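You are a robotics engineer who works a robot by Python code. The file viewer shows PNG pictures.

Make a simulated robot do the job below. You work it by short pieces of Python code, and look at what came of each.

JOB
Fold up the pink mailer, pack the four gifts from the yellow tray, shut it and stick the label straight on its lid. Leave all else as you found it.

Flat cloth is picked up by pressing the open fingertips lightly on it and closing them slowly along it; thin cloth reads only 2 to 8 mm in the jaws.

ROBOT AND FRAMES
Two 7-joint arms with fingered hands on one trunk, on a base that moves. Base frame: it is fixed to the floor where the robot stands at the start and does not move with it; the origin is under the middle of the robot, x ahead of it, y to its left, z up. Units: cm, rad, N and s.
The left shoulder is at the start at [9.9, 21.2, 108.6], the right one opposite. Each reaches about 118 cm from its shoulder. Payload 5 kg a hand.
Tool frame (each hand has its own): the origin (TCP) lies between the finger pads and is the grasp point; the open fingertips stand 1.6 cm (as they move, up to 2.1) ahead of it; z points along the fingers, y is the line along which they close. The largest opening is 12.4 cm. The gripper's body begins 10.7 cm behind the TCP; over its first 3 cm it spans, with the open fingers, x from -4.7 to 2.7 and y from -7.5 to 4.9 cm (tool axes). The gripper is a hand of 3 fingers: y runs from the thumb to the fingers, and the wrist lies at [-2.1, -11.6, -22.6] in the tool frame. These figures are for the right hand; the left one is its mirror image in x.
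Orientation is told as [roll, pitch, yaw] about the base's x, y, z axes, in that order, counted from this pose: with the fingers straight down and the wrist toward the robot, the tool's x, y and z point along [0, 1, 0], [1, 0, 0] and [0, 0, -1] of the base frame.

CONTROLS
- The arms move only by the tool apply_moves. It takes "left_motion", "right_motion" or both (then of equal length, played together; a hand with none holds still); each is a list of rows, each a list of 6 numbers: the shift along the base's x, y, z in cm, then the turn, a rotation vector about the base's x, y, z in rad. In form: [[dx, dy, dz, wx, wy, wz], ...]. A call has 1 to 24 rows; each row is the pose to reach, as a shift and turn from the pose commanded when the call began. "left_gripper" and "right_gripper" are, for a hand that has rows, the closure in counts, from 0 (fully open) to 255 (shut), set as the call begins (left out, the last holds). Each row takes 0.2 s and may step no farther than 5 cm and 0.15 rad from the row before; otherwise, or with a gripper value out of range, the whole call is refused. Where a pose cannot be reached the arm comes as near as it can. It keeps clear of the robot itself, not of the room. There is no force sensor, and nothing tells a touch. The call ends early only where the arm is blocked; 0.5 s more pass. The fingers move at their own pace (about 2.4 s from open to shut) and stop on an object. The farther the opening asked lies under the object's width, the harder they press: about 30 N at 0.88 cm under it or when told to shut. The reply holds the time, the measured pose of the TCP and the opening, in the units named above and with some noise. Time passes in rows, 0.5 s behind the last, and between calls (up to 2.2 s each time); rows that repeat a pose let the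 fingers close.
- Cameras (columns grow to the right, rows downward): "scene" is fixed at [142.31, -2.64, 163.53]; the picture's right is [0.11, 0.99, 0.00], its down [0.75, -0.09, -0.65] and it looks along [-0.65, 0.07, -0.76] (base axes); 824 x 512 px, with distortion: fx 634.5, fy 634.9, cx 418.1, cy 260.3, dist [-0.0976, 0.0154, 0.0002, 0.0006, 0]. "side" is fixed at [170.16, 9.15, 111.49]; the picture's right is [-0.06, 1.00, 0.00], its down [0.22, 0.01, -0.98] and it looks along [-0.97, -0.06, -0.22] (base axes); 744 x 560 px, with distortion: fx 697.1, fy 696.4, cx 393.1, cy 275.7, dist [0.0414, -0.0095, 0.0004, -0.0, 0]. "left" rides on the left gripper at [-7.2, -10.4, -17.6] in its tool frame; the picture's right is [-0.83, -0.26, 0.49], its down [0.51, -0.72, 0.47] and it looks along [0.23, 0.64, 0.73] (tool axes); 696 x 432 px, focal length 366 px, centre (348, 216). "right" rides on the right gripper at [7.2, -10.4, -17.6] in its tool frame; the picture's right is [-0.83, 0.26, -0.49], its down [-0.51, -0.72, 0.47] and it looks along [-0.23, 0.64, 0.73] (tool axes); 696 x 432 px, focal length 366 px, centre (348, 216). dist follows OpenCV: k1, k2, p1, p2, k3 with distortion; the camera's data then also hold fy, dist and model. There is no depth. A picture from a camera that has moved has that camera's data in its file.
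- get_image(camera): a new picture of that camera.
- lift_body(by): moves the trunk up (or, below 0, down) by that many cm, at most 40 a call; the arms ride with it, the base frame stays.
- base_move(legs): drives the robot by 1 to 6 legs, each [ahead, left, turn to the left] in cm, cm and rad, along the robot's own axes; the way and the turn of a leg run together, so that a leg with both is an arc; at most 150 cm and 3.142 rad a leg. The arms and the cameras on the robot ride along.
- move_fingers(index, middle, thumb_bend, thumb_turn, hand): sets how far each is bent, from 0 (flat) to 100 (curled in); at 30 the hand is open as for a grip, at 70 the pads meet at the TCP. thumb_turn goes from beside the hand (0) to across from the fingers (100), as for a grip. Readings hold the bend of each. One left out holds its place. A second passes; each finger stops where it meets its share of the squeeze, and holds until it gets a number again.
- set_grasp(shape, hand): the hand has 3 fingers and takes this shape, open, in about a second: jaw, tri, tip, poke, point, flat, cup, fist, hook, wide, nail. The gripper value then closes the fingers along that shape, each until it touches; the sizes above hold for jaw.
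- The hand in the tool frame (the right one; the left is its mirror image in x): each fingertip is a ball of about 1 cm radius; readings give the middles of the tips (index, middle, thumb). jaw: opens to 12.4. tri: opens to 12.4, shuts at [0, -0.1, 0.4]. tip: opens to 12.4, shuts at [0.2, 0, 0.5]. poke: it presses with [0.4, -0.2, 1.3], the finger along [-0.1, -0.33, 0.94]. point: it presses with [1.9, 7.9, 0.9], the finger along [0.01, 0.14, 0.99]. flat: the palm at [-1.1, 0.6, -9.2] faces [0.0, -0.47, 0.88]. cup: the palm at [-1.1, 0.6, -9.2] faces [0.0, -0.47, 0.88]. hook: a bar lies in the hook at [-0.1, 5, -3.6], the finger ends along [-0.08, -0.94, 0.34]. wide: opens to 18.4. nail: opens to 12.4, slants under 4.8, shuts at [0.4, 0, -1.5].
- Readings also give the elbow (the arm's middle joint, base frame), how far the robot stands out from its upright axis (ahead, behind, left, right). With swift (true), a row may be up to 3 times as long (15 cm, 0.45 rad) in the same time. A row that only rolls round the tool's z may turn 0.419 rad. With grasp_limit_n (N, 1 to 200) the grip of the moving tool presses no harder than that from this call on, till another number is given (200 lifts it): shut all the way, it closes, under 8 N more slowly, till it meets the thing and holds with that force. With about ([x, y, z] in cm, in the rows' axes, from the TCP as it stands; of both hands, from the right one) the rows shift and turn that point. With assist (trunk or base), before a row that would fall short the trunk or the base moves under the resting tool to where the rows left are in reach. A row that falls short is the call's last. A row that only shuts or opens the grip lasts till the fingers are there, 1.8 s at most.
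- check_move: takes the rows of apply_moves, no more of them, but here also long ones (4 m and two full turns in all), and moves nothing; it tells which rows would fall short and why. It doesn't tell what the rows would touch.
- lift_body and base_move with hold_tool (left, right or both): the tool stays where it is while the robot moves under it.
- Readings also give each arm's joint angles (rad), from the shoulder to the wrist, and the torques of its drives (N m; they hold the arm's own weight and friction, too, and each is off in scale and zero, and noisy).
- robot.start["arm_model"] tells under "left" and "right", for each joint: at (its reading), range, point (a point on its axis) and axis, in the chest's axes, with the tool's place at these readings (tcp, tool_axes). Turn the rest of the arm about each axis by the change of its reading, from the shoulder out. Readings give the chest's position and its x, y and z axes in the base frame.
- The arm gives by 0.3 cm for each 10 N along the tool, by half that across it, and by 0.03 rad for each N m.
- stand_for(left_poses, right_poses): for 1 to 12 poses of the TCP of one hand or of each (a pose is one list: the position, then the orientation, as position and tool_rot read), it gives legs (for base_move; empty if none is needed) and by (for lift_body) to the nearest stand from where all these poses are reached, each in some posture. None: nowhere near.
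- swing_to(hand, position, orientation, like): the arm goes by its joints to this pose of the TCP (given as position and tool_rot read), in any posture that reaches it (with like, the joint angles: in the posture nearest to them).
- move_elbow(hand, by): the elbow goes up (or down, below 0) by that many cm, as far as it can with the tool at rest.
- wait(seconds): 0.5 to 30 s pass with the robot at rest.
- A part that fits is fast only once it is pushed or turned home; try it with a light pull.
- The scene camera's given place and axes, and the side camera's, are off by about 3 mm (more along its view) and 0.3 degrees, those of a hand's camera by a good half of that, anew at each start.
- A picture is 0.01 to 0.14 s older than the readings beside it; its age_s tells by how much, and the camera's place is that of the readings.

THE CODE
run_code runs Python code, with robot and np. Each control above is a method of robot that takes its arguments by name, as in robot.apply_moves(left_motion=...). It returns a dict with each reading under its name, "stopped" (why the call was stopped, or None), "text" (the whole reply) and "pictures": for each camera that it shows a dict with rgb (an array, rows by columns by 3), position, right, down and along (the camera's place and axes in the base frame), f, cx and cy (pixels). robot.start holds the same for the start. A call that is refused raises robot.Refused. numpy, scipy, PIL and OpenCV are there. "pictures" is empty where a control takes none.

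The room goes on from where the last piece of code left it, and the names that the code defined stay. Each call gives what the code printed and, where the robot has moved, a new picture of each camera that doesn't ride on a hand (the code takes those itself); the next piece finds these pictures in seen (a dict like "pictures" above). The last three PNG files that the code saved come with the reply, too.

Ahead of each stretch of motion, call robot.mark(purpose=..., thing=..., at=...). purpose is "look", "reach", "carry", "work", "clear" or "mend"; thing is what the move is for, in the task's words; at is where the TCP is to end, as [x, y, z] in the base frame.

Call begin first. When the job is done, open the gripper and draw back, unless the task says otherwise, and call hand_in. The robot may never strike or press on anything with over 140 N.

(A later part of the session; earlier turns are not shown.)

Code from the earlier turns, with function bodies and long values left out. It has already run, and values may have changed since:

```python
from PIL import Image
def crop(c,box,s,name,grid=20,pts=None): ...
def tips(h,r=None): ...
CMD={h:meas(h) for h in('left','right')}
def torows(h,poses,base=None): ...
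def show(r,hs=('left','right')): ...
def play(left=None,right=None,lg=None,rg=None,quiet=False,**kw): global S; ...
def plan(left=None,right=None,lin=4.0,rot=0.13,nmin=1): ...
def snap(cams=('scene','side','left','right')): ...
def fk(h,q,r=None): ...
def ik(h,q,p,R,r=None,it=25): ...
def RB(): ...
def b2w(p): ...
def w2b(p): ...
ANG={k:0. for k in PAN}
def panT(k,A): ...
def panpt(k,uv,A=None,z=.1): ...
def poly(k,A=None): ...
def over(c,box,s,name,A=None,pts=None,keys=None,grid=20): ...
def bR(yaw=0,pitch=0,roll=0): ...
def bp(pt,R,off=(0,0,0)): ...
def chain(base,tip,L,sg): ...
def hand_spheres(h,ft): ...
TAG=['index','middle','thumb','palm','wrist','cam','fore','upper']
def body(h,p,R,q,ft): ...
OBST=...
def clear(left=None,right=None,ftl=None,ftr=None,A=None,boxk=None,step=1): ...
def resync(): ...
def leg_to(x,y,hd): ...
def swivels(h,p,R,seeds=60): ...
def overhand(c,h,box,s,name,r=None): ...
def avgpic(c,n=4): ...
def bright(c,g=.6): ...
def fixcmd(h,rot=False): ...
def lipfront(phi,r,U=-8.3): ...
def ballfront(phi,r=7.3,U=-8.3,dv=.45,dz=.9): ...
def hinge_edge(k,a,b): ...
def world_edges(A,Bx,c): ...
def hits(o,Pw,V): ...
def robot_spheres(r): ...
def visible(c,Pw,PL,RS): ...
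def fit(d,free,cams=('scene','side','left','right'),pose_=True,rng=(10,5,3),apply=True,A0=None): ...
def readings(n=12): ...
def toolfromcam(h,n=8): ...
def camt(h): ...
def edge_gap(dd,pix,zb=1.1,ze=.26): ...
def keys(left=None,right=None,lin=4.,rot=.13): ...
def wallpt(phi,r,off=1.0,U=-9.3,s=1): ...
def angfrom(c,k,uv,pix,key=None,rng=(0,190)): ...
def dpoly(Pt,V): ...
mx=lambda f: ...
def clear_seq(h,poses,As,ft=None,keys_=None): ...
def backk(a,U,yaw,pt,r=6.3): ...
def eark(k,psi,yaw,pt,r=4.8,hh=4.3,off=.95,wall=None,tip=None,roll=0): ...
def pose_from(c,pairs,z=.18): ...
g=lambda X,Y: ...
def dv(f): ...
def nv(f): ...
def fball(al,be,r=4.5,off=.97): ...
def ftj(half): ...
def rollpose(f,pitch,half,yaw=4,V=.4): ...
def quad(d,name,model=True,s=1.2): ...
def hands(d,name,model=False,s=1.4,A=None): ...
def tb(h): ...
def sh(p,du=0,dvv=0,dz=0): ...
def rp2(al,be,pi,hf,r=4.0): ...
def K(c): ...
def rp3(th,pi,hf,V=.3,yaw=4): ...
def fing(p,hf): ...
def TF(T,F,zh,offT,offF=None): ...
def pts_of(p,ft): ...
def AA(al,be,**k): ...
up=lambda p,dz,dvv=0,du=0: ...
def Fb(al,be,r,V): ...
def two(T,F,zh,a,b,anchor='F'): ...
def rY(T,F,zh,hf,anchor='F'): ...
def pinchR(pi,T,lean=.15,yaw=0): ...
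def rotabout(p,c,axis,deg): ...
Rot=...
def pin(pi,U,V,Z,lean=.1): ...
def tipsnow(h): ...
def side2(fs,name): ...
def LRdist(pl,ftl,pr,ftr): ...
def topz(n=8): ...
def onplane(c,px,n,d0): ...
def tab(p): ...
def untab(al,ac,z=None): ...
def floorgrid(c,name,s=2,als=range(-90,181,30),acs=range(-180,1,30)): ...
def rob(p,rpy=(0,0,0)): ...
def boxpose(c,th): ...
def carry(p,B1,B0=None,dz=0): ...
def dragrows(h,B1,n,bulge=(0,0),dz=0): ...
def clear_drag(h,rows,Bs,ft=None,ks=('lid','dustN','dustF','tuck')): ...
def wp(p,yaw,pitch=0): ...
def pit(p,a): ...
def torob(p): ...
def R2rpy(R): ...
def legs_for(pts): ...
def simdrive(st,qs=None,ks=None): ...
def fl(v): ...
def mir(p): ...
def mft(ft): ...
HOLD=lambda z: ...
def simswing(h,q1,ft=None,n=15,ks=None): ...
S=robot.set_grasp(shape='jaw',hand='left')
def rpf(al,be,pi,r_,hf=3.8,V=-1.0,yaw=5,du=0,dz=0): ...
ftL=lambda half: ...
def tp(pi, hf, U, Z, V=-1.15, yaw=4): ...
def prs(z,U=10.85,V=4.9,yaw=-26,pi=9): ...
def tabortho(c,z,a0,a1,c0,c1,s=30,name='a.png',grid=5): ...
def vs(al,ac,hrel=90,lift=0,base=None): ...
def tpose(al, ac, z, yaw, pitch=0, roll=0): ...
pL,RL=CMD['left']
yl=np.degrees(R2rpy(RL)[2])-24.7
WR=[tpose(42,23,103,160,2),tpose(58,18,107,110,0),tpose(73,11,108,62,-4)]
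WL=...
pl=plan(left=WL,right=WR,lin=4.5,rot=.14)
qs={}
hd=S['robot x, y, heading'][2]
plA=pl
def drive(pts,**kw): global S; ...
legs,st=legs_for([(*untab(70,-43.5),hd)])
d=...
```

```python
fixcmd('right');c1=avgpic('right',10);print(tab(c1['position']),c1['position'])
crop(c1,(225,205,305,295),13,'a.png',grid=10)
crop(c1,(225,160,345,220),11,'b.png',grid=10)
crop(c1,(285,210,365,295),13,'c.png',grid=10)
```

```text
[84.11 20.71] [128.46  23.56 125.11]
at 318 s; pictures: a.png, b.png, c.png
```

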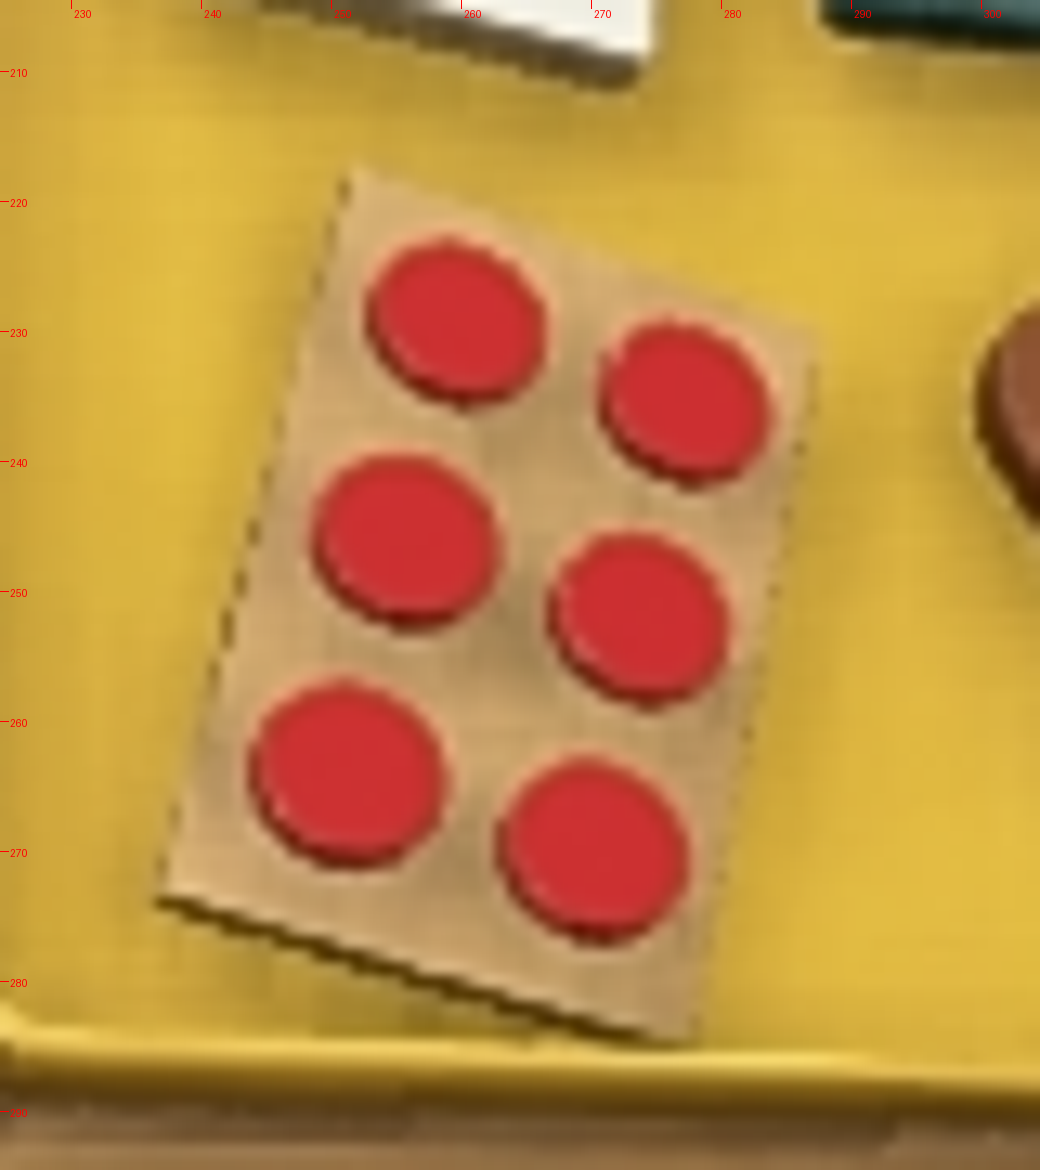

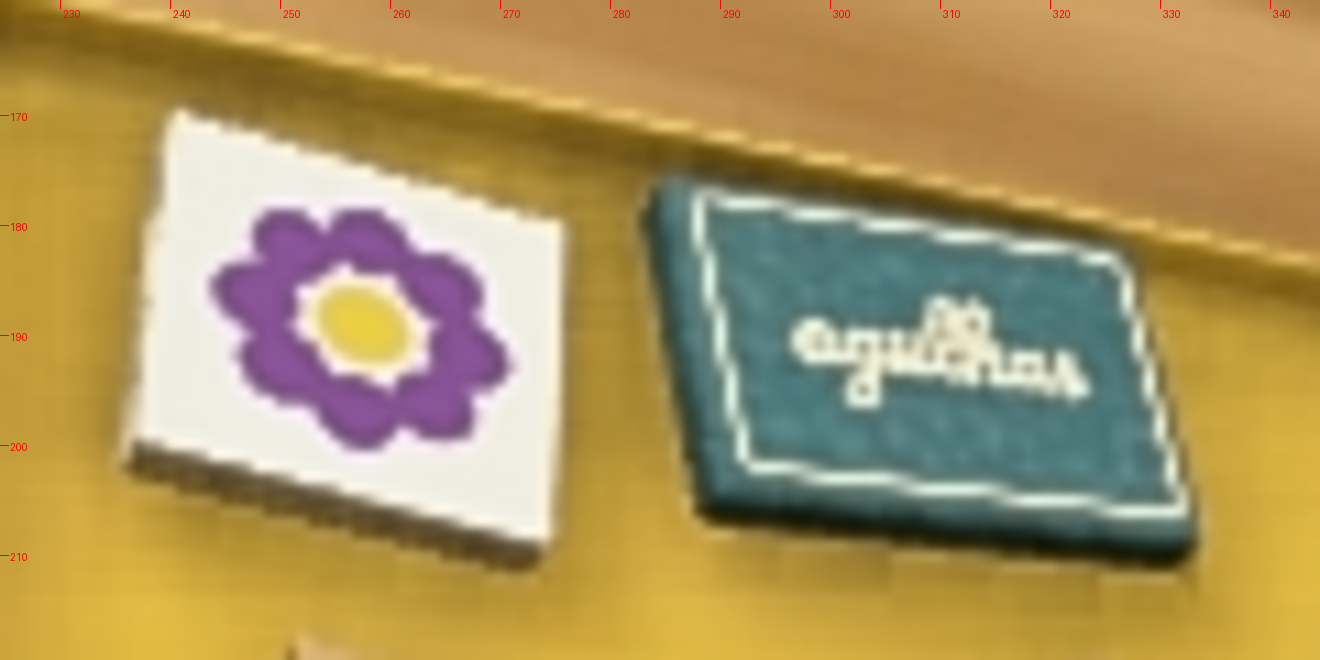

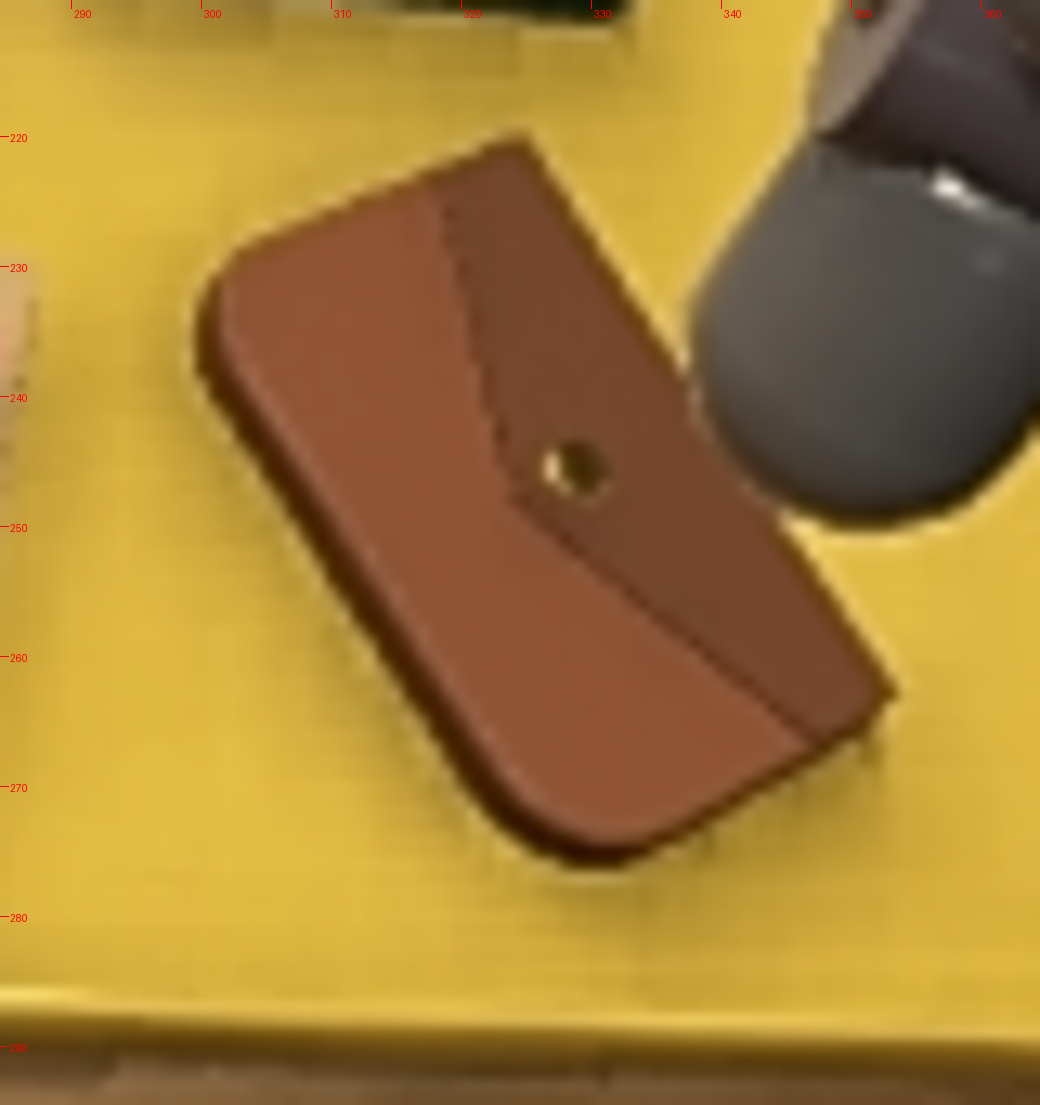

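```python
OBST['tray']=[np.array([untab(a,c,83.9) for a,c in q]) for q in ([(95.1,38.3),(121.5,38.3),(121.5,38.8),(95.1,38.8)],[(95.1,58.1),(121.5,58.1),(121.5,58.6),(95.1,58.6)],[(95.1,38.3),(95.6,38.3),(95.6,58.6),(95.1,58.6)],[(121,38.3),(121.5,38.3),(121.5,58.6),(121,58.6)])]
Wp=[tpose(105,39,99,42,-2),tpose(110.6,44.9,90.5,29),tpose(111.1,45.35,88,28.1)]
pl=plan(right=Wp,lin=4.2,rot=.14);print(len(pl['right']))
clear(right=pl['right']+[tpose(111.1,45.35,83.9,28.1)],ftr=ftj(4.55))
r=robot.check_move(right_motion=torows('right',pl['right']+[tpose(111.1,45.35,83.9,28.1)]));print(r['text'][:60])
if r['text'].startswith('every row'):
    robot.mark(purpose='reach',thing='brown wallet (gift)',at=[float(x) for x in untab(111.1,45.35,83.9)])
    play(**pl,rg=110)
    d=snap();c2=avgpic('right',8)
    Image.fromarray(np.asarray(c2['rgb']).astype(np.uint8)).resize((1392,864)).save('c.png')
    tabortho(c2,83.0,93,123,36,61,38,'a.png');print(S['right_fingertips'],tab(c2['position']),c2['position'])
```

```text
8
right q [ 2.18  1.19 -2.07  1.53  0.97 -1.34  1.92] elbow [171.17  23.44 123.19]
{'r:table': (0.3, 'index', 8), 'r:tray': (3.0, 'middle', 8), 'L-R': (29.3, 'upper', 'upper', 0)}
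every row is in reach
right fingertips at the last pose, as 
right [142.67  57.31  88.  ] [0.   0.   0.92] err [-0.01  0.08  0.  ] 0.004 w 6.96 [47.0, 47.0, 49.0, 100.0] elb [172.17, 23.11, 124.25]
[[0.84, 4.56, 0.54], [-1.56, 4.56, 0.45], [0.03, -4.57, 0.27]] [98.53 47.01] [130.57  53.48 105.65]
at 320 s; pictures: scene, side, c.png, a.png
```

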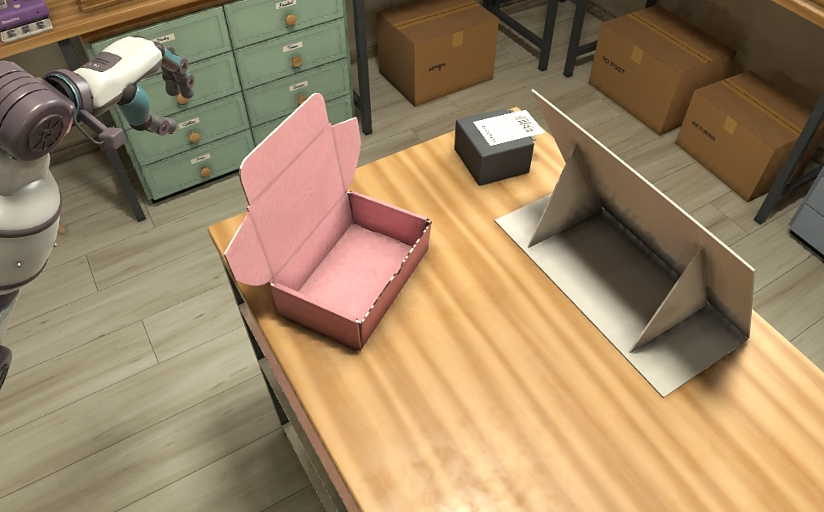

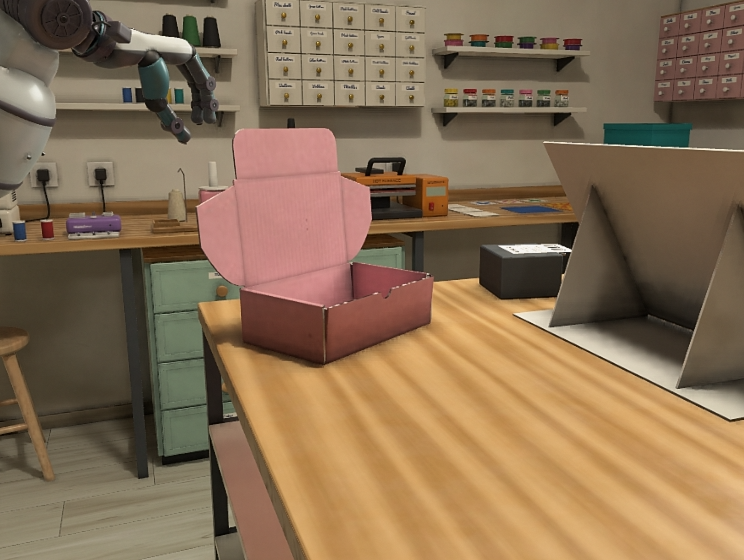

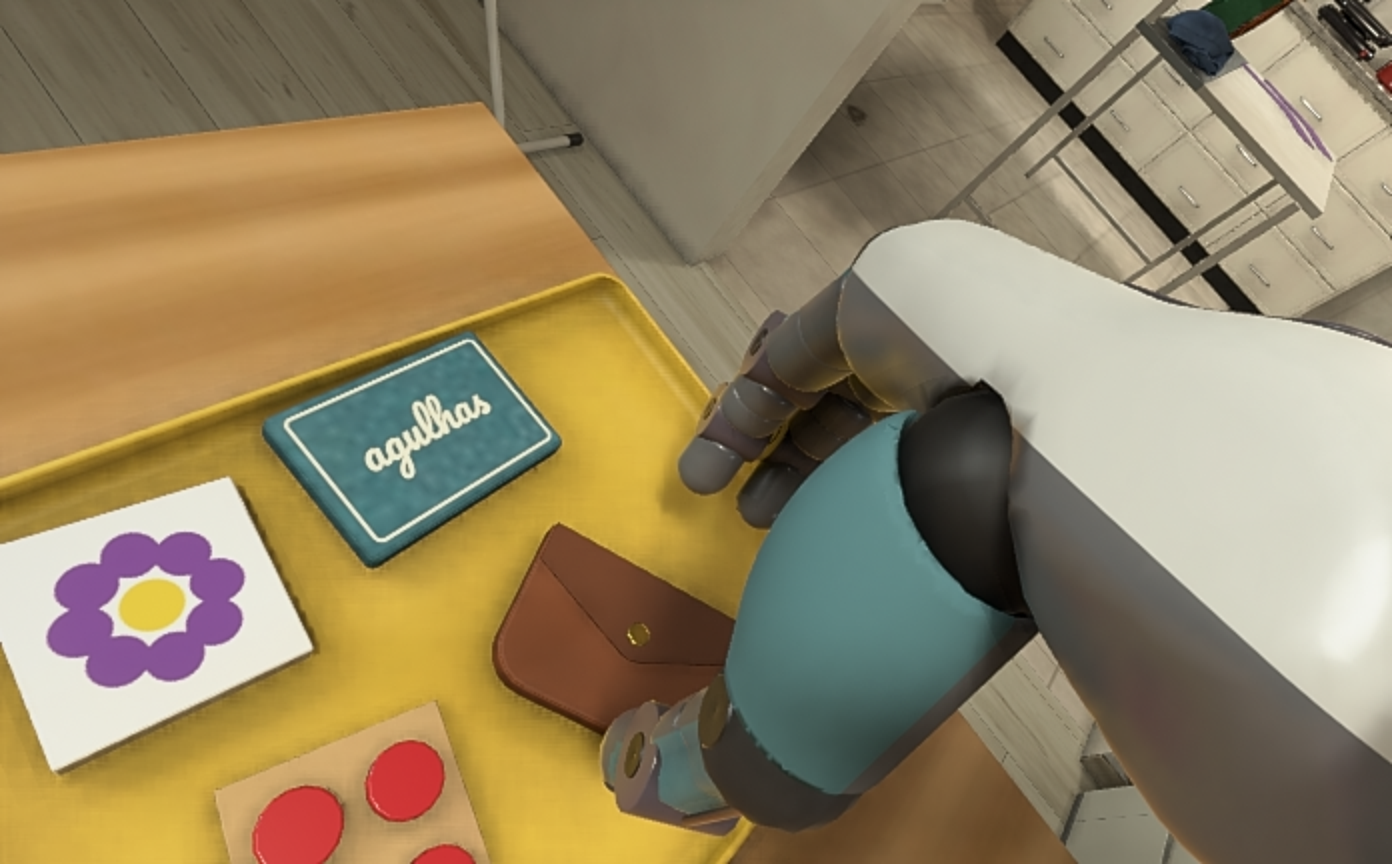

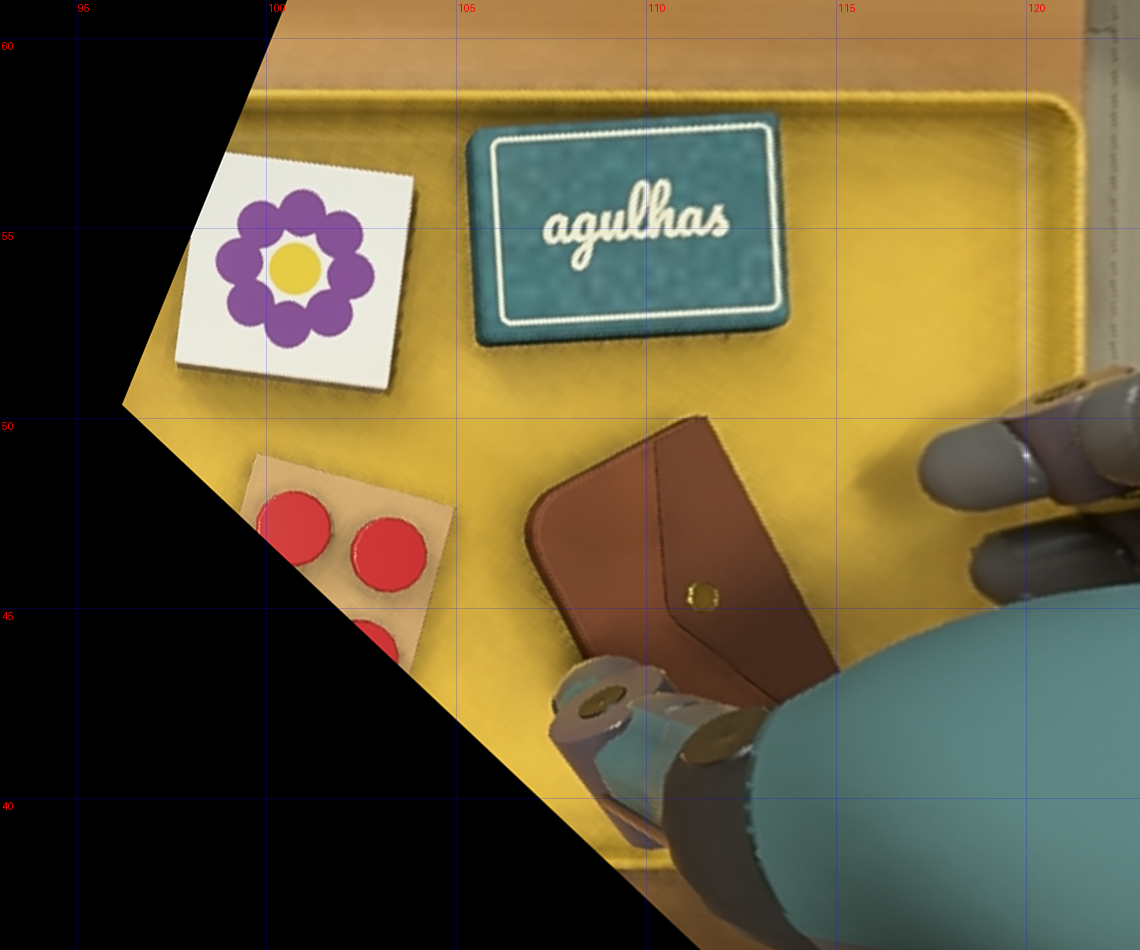

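```python
WALLS=['front','back','lid','tuck','inF','inN','brF','brN','dustF','dustN']
def handclear(h,pose,ft,ks=WALLS,A=None):
    hs=hand_spheres(h,ft);Pw=hs[:,:3]@pose[1].T+pose[0];o={}
    for k in ks:
        dd=dpoly(Pw,b2w(poly(k,A)))-hs[:,3]-.09;j=dd.argmin();o[k]=(round(float(dd[j]),1),TAG[int(hs[j,4])])
    return sorted(o.items(),key=lambda z:z[1][0])
for yaw in (180,200,225,250,270):
  for pi in (0,10):
    rows=[]
    for V in (-3,-1.5,0,1.5):
        rows.append(' '.join('%4.1f'%handclear('right',(b2w((U,V,1.9+.07*pi)),bR(yaw,pi)),ftj(4.15))[0][1][0] for U in (-6,-4.5,-3,-1.5,0,1.5,3,4.5,6)))
    print('yaw',yaw,'pitch',pi);print('\n'.join(rows))
```

```text
yaw 180 pitch 0
-1.2 -1.2 -0.6 -0.6 -0.6 -0.6 -0.6 -0.4 -1.2
-1.2 -1.2 -1.2 -1.2 -1.2 -1.2 -1.2 -1.0 -1.2
-1.2 -1.2  0.0  0.3  0.3  0.3  0.3  0.2 -1.2
-1.2 -1.2  0.0  1.5  1.7  1.7  1.7  0.2 -1.2
yaw 180 pitch 10
-1.1 -1.2 -0.9 -0.9 -0.9 -0.9 -0.9 -0.2 -0.4
-1.1 -1.2 -1.0 -1.0 -1.0 -1.0 -1.0 -0.3 -0.4
-1.1 -1.2 -0.7  0.5  0.5  0.5  0.5  0.8 -0.4
-1.1 -1.2 -0.7  0.8  2.0  2.0  2.0  1.1 -0.4
yaw 200 pitch 0
-1.0 -1.2 -0.1  0.6  0.6  0.6  0.6  0.4 -1.1
-1.0 -1.2 -0.1  1.4  2.1  2.1  1.9  0.4 -1.1
-1.0 -1.2 -0.1  1.4  2.9  3.4  1.9  0.4 -1.1
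-1.0 -1.2 -0.1  1.4  2.9  3.4  1.9  0.4 -1.1
yaw 200 pitch 10
-1.3 -1.1 -0.8  0.4  0.4  0.4  0.4  0.4 -0.2
-1.3 -1.1 -0.8  0.7  1.9  1.9  1.9  1.3 -0.2
-1.3 -1.1 -0.8  0.7  2.2  3.4  2.8  1.3 -0.2
-1.3 -1.1 -0.8  0.7  2.2  3.6  2.8  1.3 -0.2
yaw 225 pitch 0
-1.2 -1.0 -1.0 -1.0 -1.0 -1.0 -1.0 -1.0 -1.0
-1.2 -0.7  0.5  0.5  0.5  0.5  0.5  0.5  0.0
-1.2 -0.7  0.8  2.0  2.0  2.0  2.0  1.5  0.0
-1.2 -0.7  0.8  1.7  1.7  1.7  1.7  1.5  0.0
yaw 225 pitch 10
-1.3 -1.3 -1.3 -1.3 -1.3 -1.3 -1.3 -1.3 -1.3
-1.2 -1.2 -0.0 -0.0 -0.0 -0.0 -0.0 -0.0 -0.0
-1.2 -1.2  0.3  1.5  1.5  1.5  1.5  1.5  0.8
-1.2 -1.2  0.3  1.8  2.1  2.1  2.1  2.1  0.8
yaw 250 pitch 0
-1.3 -1.3 -1.3 -1.3 -1.3 -1.3 -1.3 -1.3 -1.3
-0.7 -0.7 -0.7 -0.7 -0.7 -0.7 -0.7 -0.7 -0.7
-0.1  0.8  0.8  0.8  0.8  0.8  0.8  0.8  0.8
-0.1  0.4  0.4  0.4  0.4  0.4  0.4  0.4  0.4
yaw 250 pitch 10
-1.2 -1.2 -1.2 -1.2 -1.2 -1.2 -1.2 -1.2 -1.2
-1.3 -1.3 -1.3 -1.3 -1.3 -1.3 -1.3 -1.3 -1.3
-0.4  0.2  0.2  0.2  0.2  0.2  0.2  0.2  0.2
-0.4  1.0  1.0  1.0  1.0  1.0  1.0  1.0  1.0
yaw 270 pitch 0
-1.3 -1.3 -1.3 -1.3 -1.3 -1.3 -1.3 -1.3 -1.3
-1.2 -1.2 -1.2 -1.2 -1.2 -1.2 -1.2 -1.2 -1.2
-0.1 -0.1 -0.1 -0.1 -0.1 -0.1 -0.1 -0.1 -0.1
-0.1 -0.1 -0.1 -0.1 -0.0 -0.1 -0.1 -0.1 -0.1
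yaw 270 pitch 10
-1.3 -1.3 -1.3 -1.3 -1.3 -1.3 -1.3 -1.3 -1.3
-1.3 -1.3 -1.3 -1.3 -1.3 -1.3 -1.3 -1.3 -1.3
-0.8 -0.8 -0.8 -0.8 -0.8 -0.8 -0.8 -0.8 -0.8
 0.7  0.7  0.7  0.7  0.7  0.7  0.7  0.7  0.7
at 320 s; pictures: none, as the robot has not moved
```

```python
FZ=82.45
g=tpose(110.75,45.1,FZ+1.5,27.7)
robot.mark(purpose='reach',thing='brown wallet (gift)',at=[float(x) for x in g[0]])
play(right=[tpose(110.78,45.12,85.4,27.7),g]);print([np.r_[tab(t),t[2]].round(2).tolist() for t in tips('right')])
play(right=[g],rg=255,grasp_limit_n=10);print([np.r_[tab(t),t[2]].round(2).tolist() for t in tips('right')])
robot.mark(purpose='carry',thing='brown wallet (gift)',at=[float(x) for x in b2w((.8,.2,1.8))])
play(right=[(g[0]+[0,0,1],g[1]),tpose(110.2,44.8,FZ+5,29),tpose(107.5,43.5,FZ+8,34)])
d=snap();Image.fromarray(d['right']['rgb']).resize((1392,864)).save('c.png');print(S['right_fingertips'])
```

```text
right [142.69  56.98  83.93] [ 0.01 -0.    0.92] err [ 0.22  0.13 -0.02] 0.007 w 6.94 [47.0, 47.0, 49.0, 100.0] elb [171.38, 23.35, 123.19]
[[114.64, 48.01, 83.41], [115.75, 45.89, 83.46], [106.95, 43.01, 83.65]]
right [142.71  56.99  83.95] [ 0.   -0.    0.92] err [0.24 0.14 0.  ] 0.007 w 6.04 [50.0, 52.0, 50.0, 100.0] elb [171.5, 23.33, 123.23]
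[[114.24, 47.72, 83.54], [115.11, 45.58, 83.49], [107.43, 43.28, 83.67]]
right [140.17  54.14  90.28] [0.01 0.   1.02] err [-0.02  0.1  -0.17] 0.006 w 4.06 [68.0, 53.0, 55.0, 100.0] elb [173.33, 22.39, 124.55]
[[0.82, 1.21, 0.51], [-1.45, 3.58, 0.52], [0.01, -3.87, 0.33]]
at 324 s; pictures: scene, side, c.png
```

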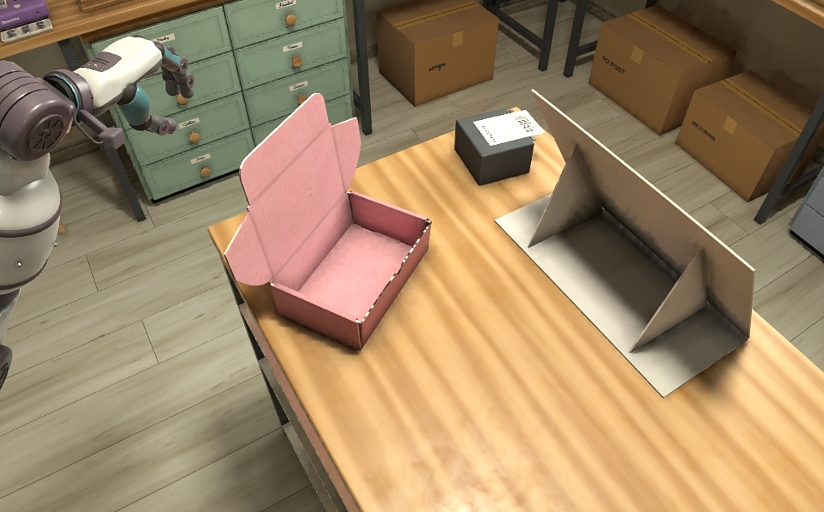

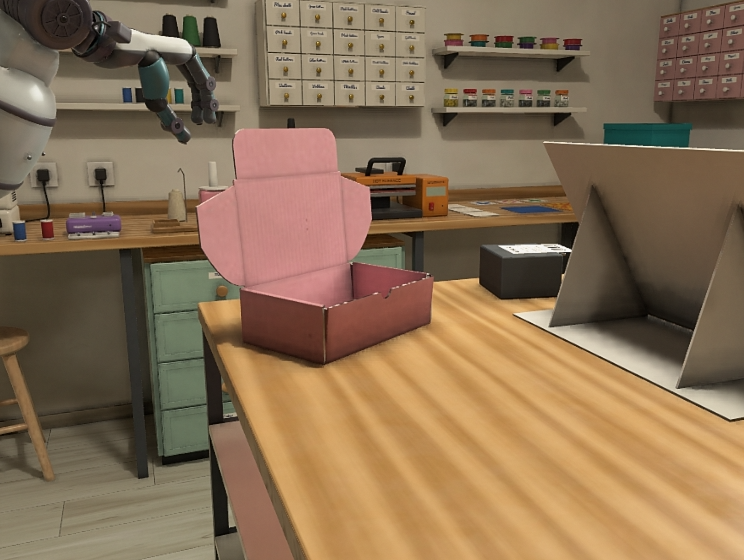

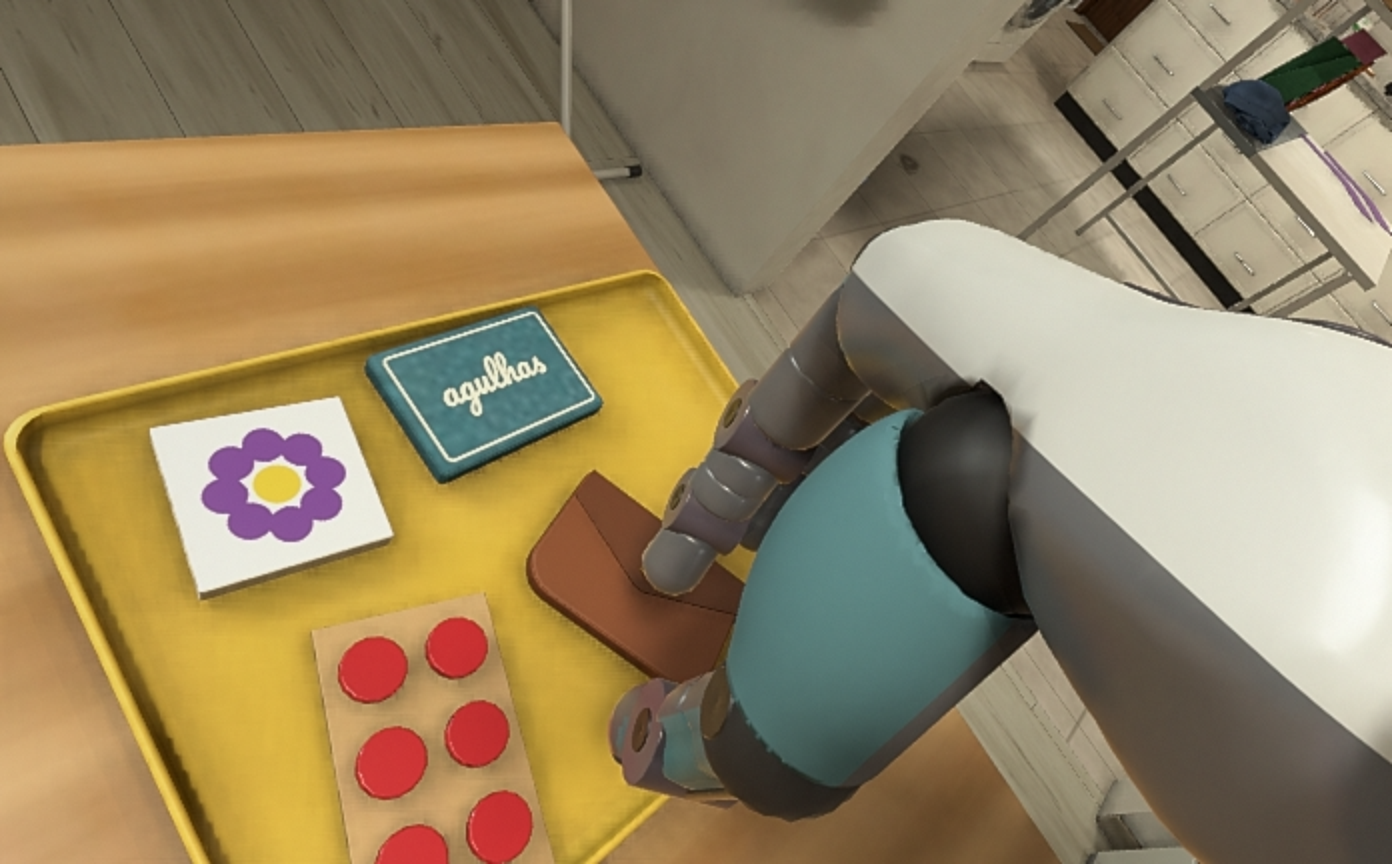

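```python
c3=avgpic('right',8);print(tab(c3['position']),c3['position'])
I2=tabortho(c2,83.3,104,118,39,53,50,None,grid=1);I3=tabortho(c3,83.3,104,118,39,53,50,None,grid=1);I1=tabortho(c1,83.3,104,118,39,53,50,None,grid=1)
M=Image.new('RGB',(1400,1400));M.paste(I2,(0,0));M.paste(I3,(700,0));M.paste(I1,(0,700));M.save('a.png')
tabortho(c3,83.3,93,116,37,60,48,'b.png',grid=1)
```

```text
[94.95 43.85] [128.64  49.11 108.07]
at 326 s; pictures: a.png, b.png
```

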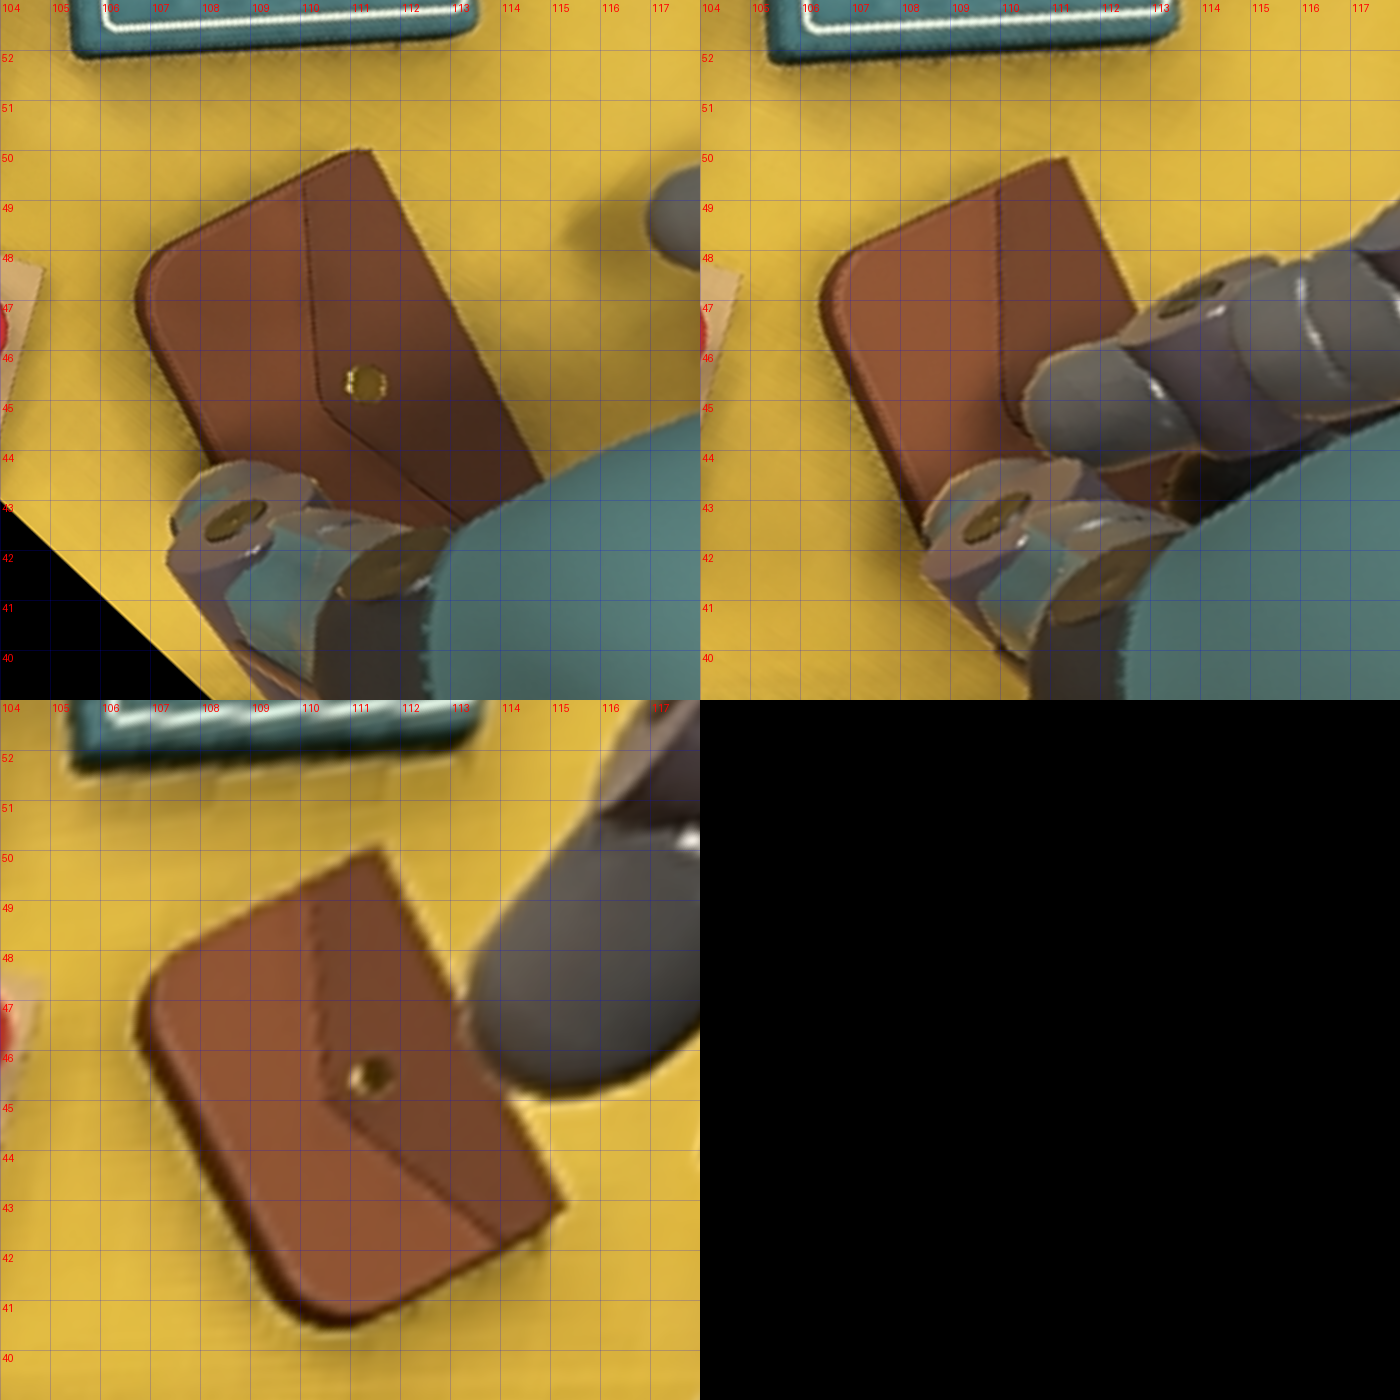

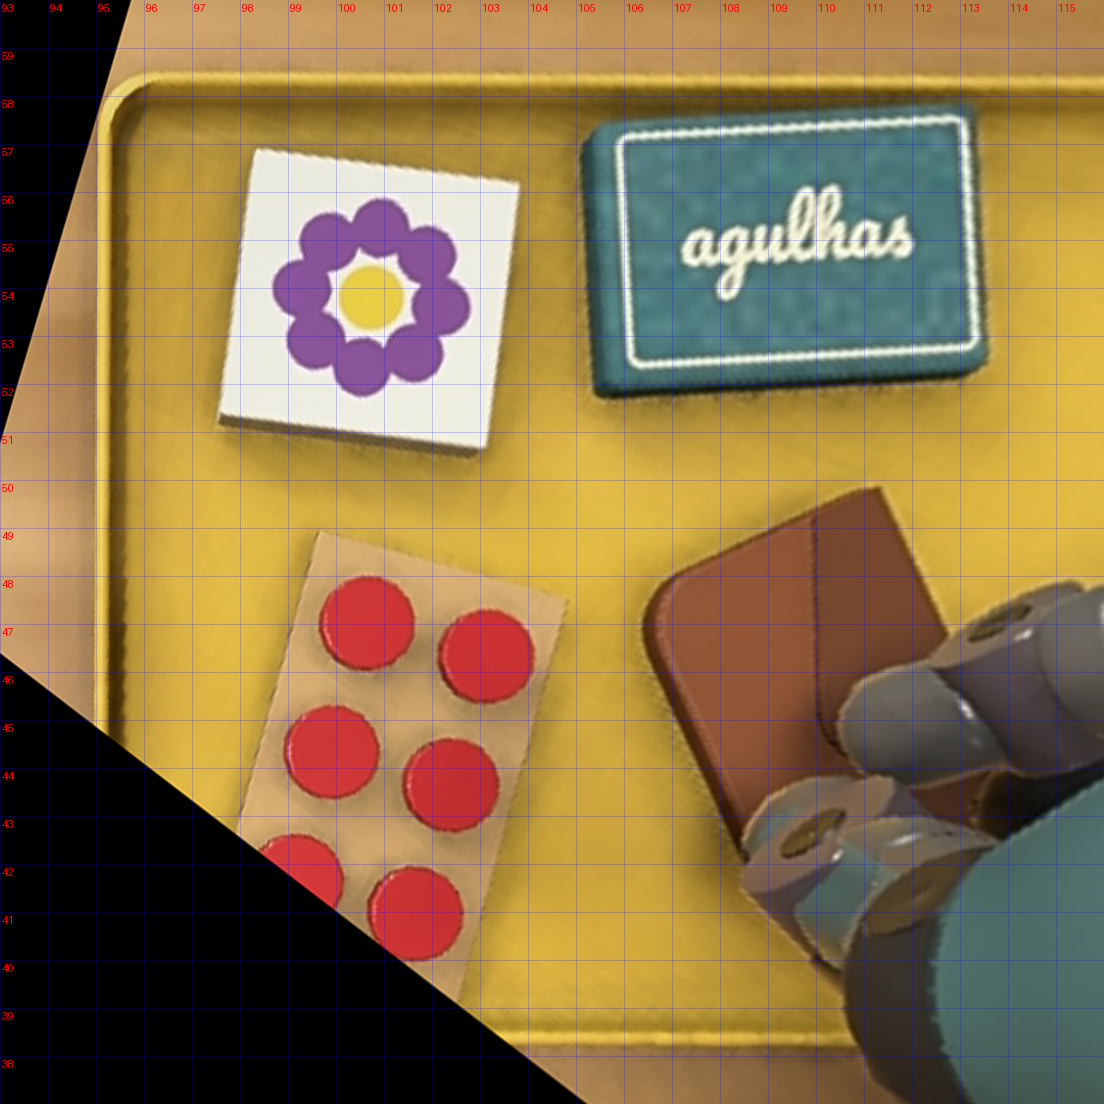

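```python
def tt(): return [np.r_[tab(t),t[2]].round(2).tolist() for t in tips('right')]
g=tpose(110.45,44.95,FZ+1.42,24.9)
robot.mark(purpose='mend',thing='brown wallet (gift)',at=[float(x) for x in g[0]])
play(right=[tpose(109,44.2,89.3,30),tpose(110.2,44.85,88,26),tpose(110.45,44.95,86.8,24.9),tpose(110.45,44.95,86,24.9)],rg=112,grasp_limit_n=200)
if S['right_gripper_width']>6.4 and max(S['right_bend'][:3])<51:
    play(right=[tpose(110.45,44.95,84.6,24.9),g]);print(tt())
    play(right=[g]*3,rg=255);print(tt());print(tipsnow('right'),S['right_fingertips'])
d=snap();Image.fromarray(d['right']['rgb']).resize((1392,864)).save('c.png')
```

```text
right [142.15  56.66  85.9 ] [ 0.01 -0.    0.86] err [-0.11  0.07 -0.1 ] 0.006 w 6.57 [48.0, 48.0, 50.0, 100.0] elb [171.46, 23.71, 123.1]
right [142.42  56.71  84.04] [ 0.01 -0.    0.87] err [0.16 0.12 0.17] 0.009 w 6.76 [47.0, 48.0, 49.0, 100.0] elb [170.97, 23.7, 123.14]
[[114.31, 47.57, 83.55], [115.22, 45.5, 83.61], [106.44, 43.08, 83.65]]
right [142.47  56.71  84.09] [ 0.01 -0.    0.86] err [0.21 0.12 0.22] 0.009 w 5.12 [54.0, 54.0, 53.0, 100.0] elb [171.04, 23.32, 122.97]
[[113.43, 47.16, 83.62], [114.56, 45.06, 83.59], [107.21, 43.34, 83.66]]
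[[21.91 91.48  1.2 ]
 [24.19 91.31  1.2 ]
 [21.78 84.07  1.3 ]] [[0.83, 3.41, 0.49], [-1.55, 3.55, 0.5], [-0.02, -3.84, 0.41]]
at 329 s; pictures: scene, side, c.png
```

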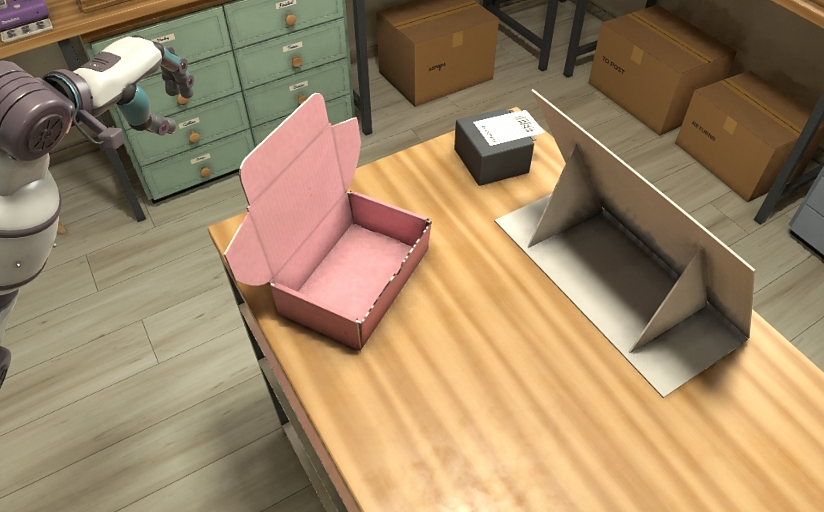

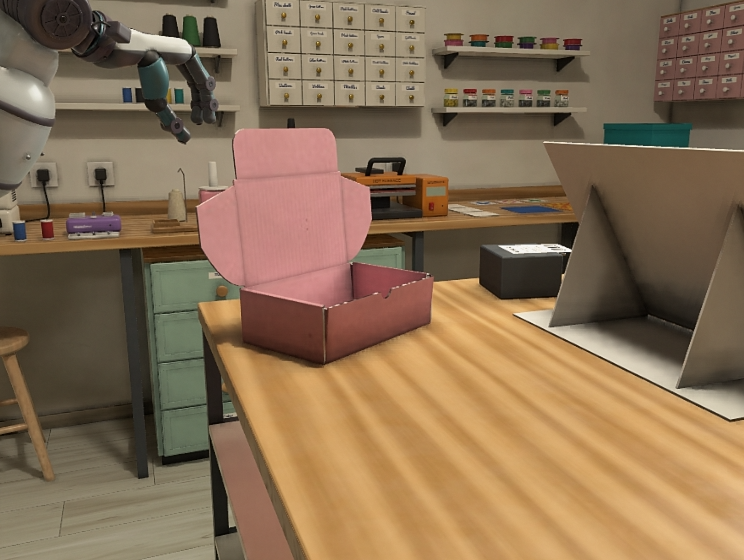

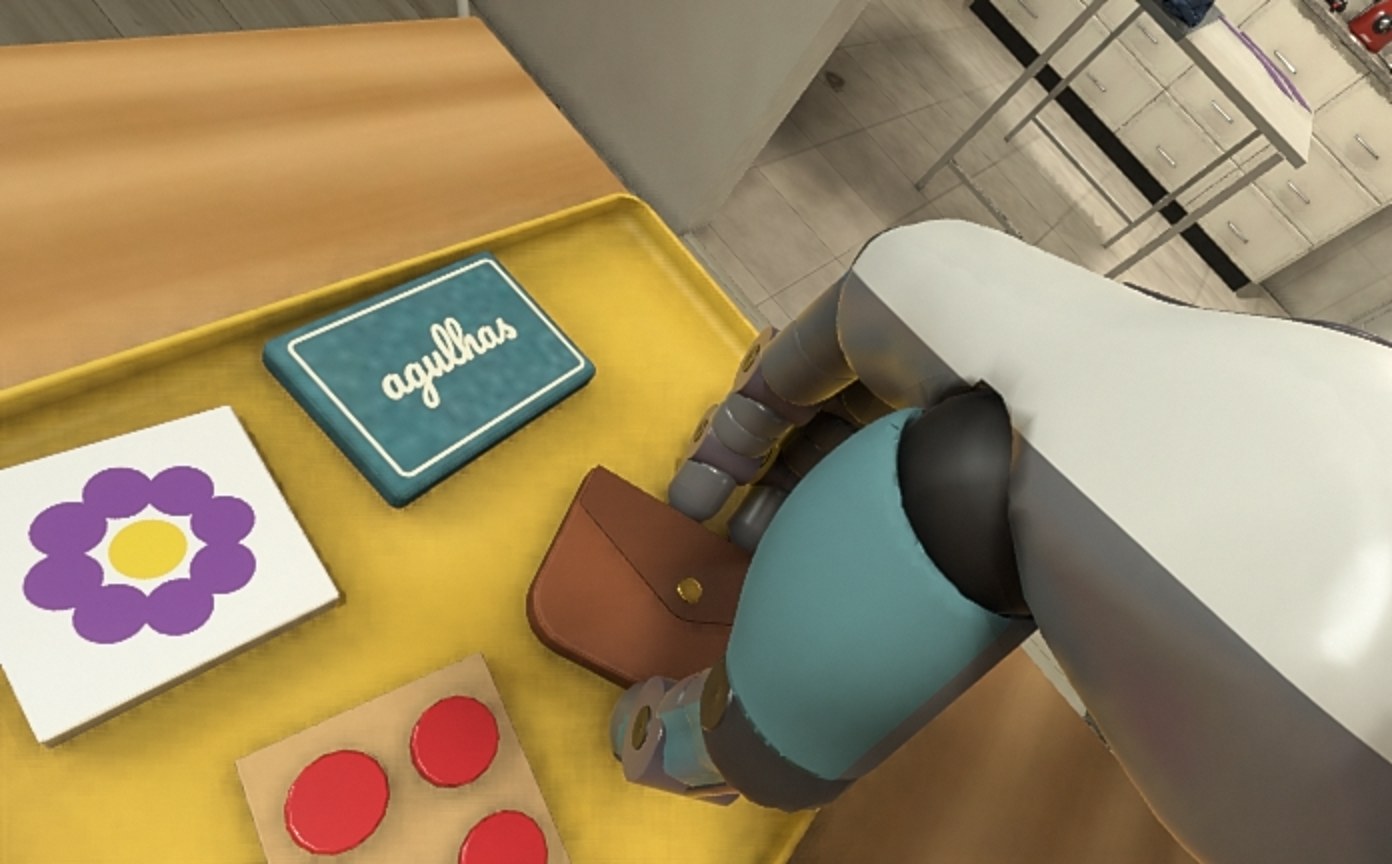

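```python
robot.mark(purpose='carry',thing='brown wallet (gift)',at=[float(x) for x in b2w((.8,.2,1.8))])
play(right=[(g[0]+[0,0,.9],g[1]),(g[0]+[0,0,2.4],g[1]),tpose(109.3,44.4,88.8,28)])
d=snap();Image.fromarray(d['right']['rgb']).resize((1392,864)).save('c.png');print(S['right_fingertips'])
```

```text
right [141.59  55.68  88.61] [0.01 0.   0.91] err [ 0.14  0.07 -0.19] 0.010 w 3.53 [61.0, 57.0, 60.0, 100.0] elb [172.56, 22.88, 124.26]
[[0.8, 2.4, 0.5], [-1.65, 2.93, 0.47], [-0.05, -2.67, 0.39]]
at 330 s; pictures: scene, side, c.png
```

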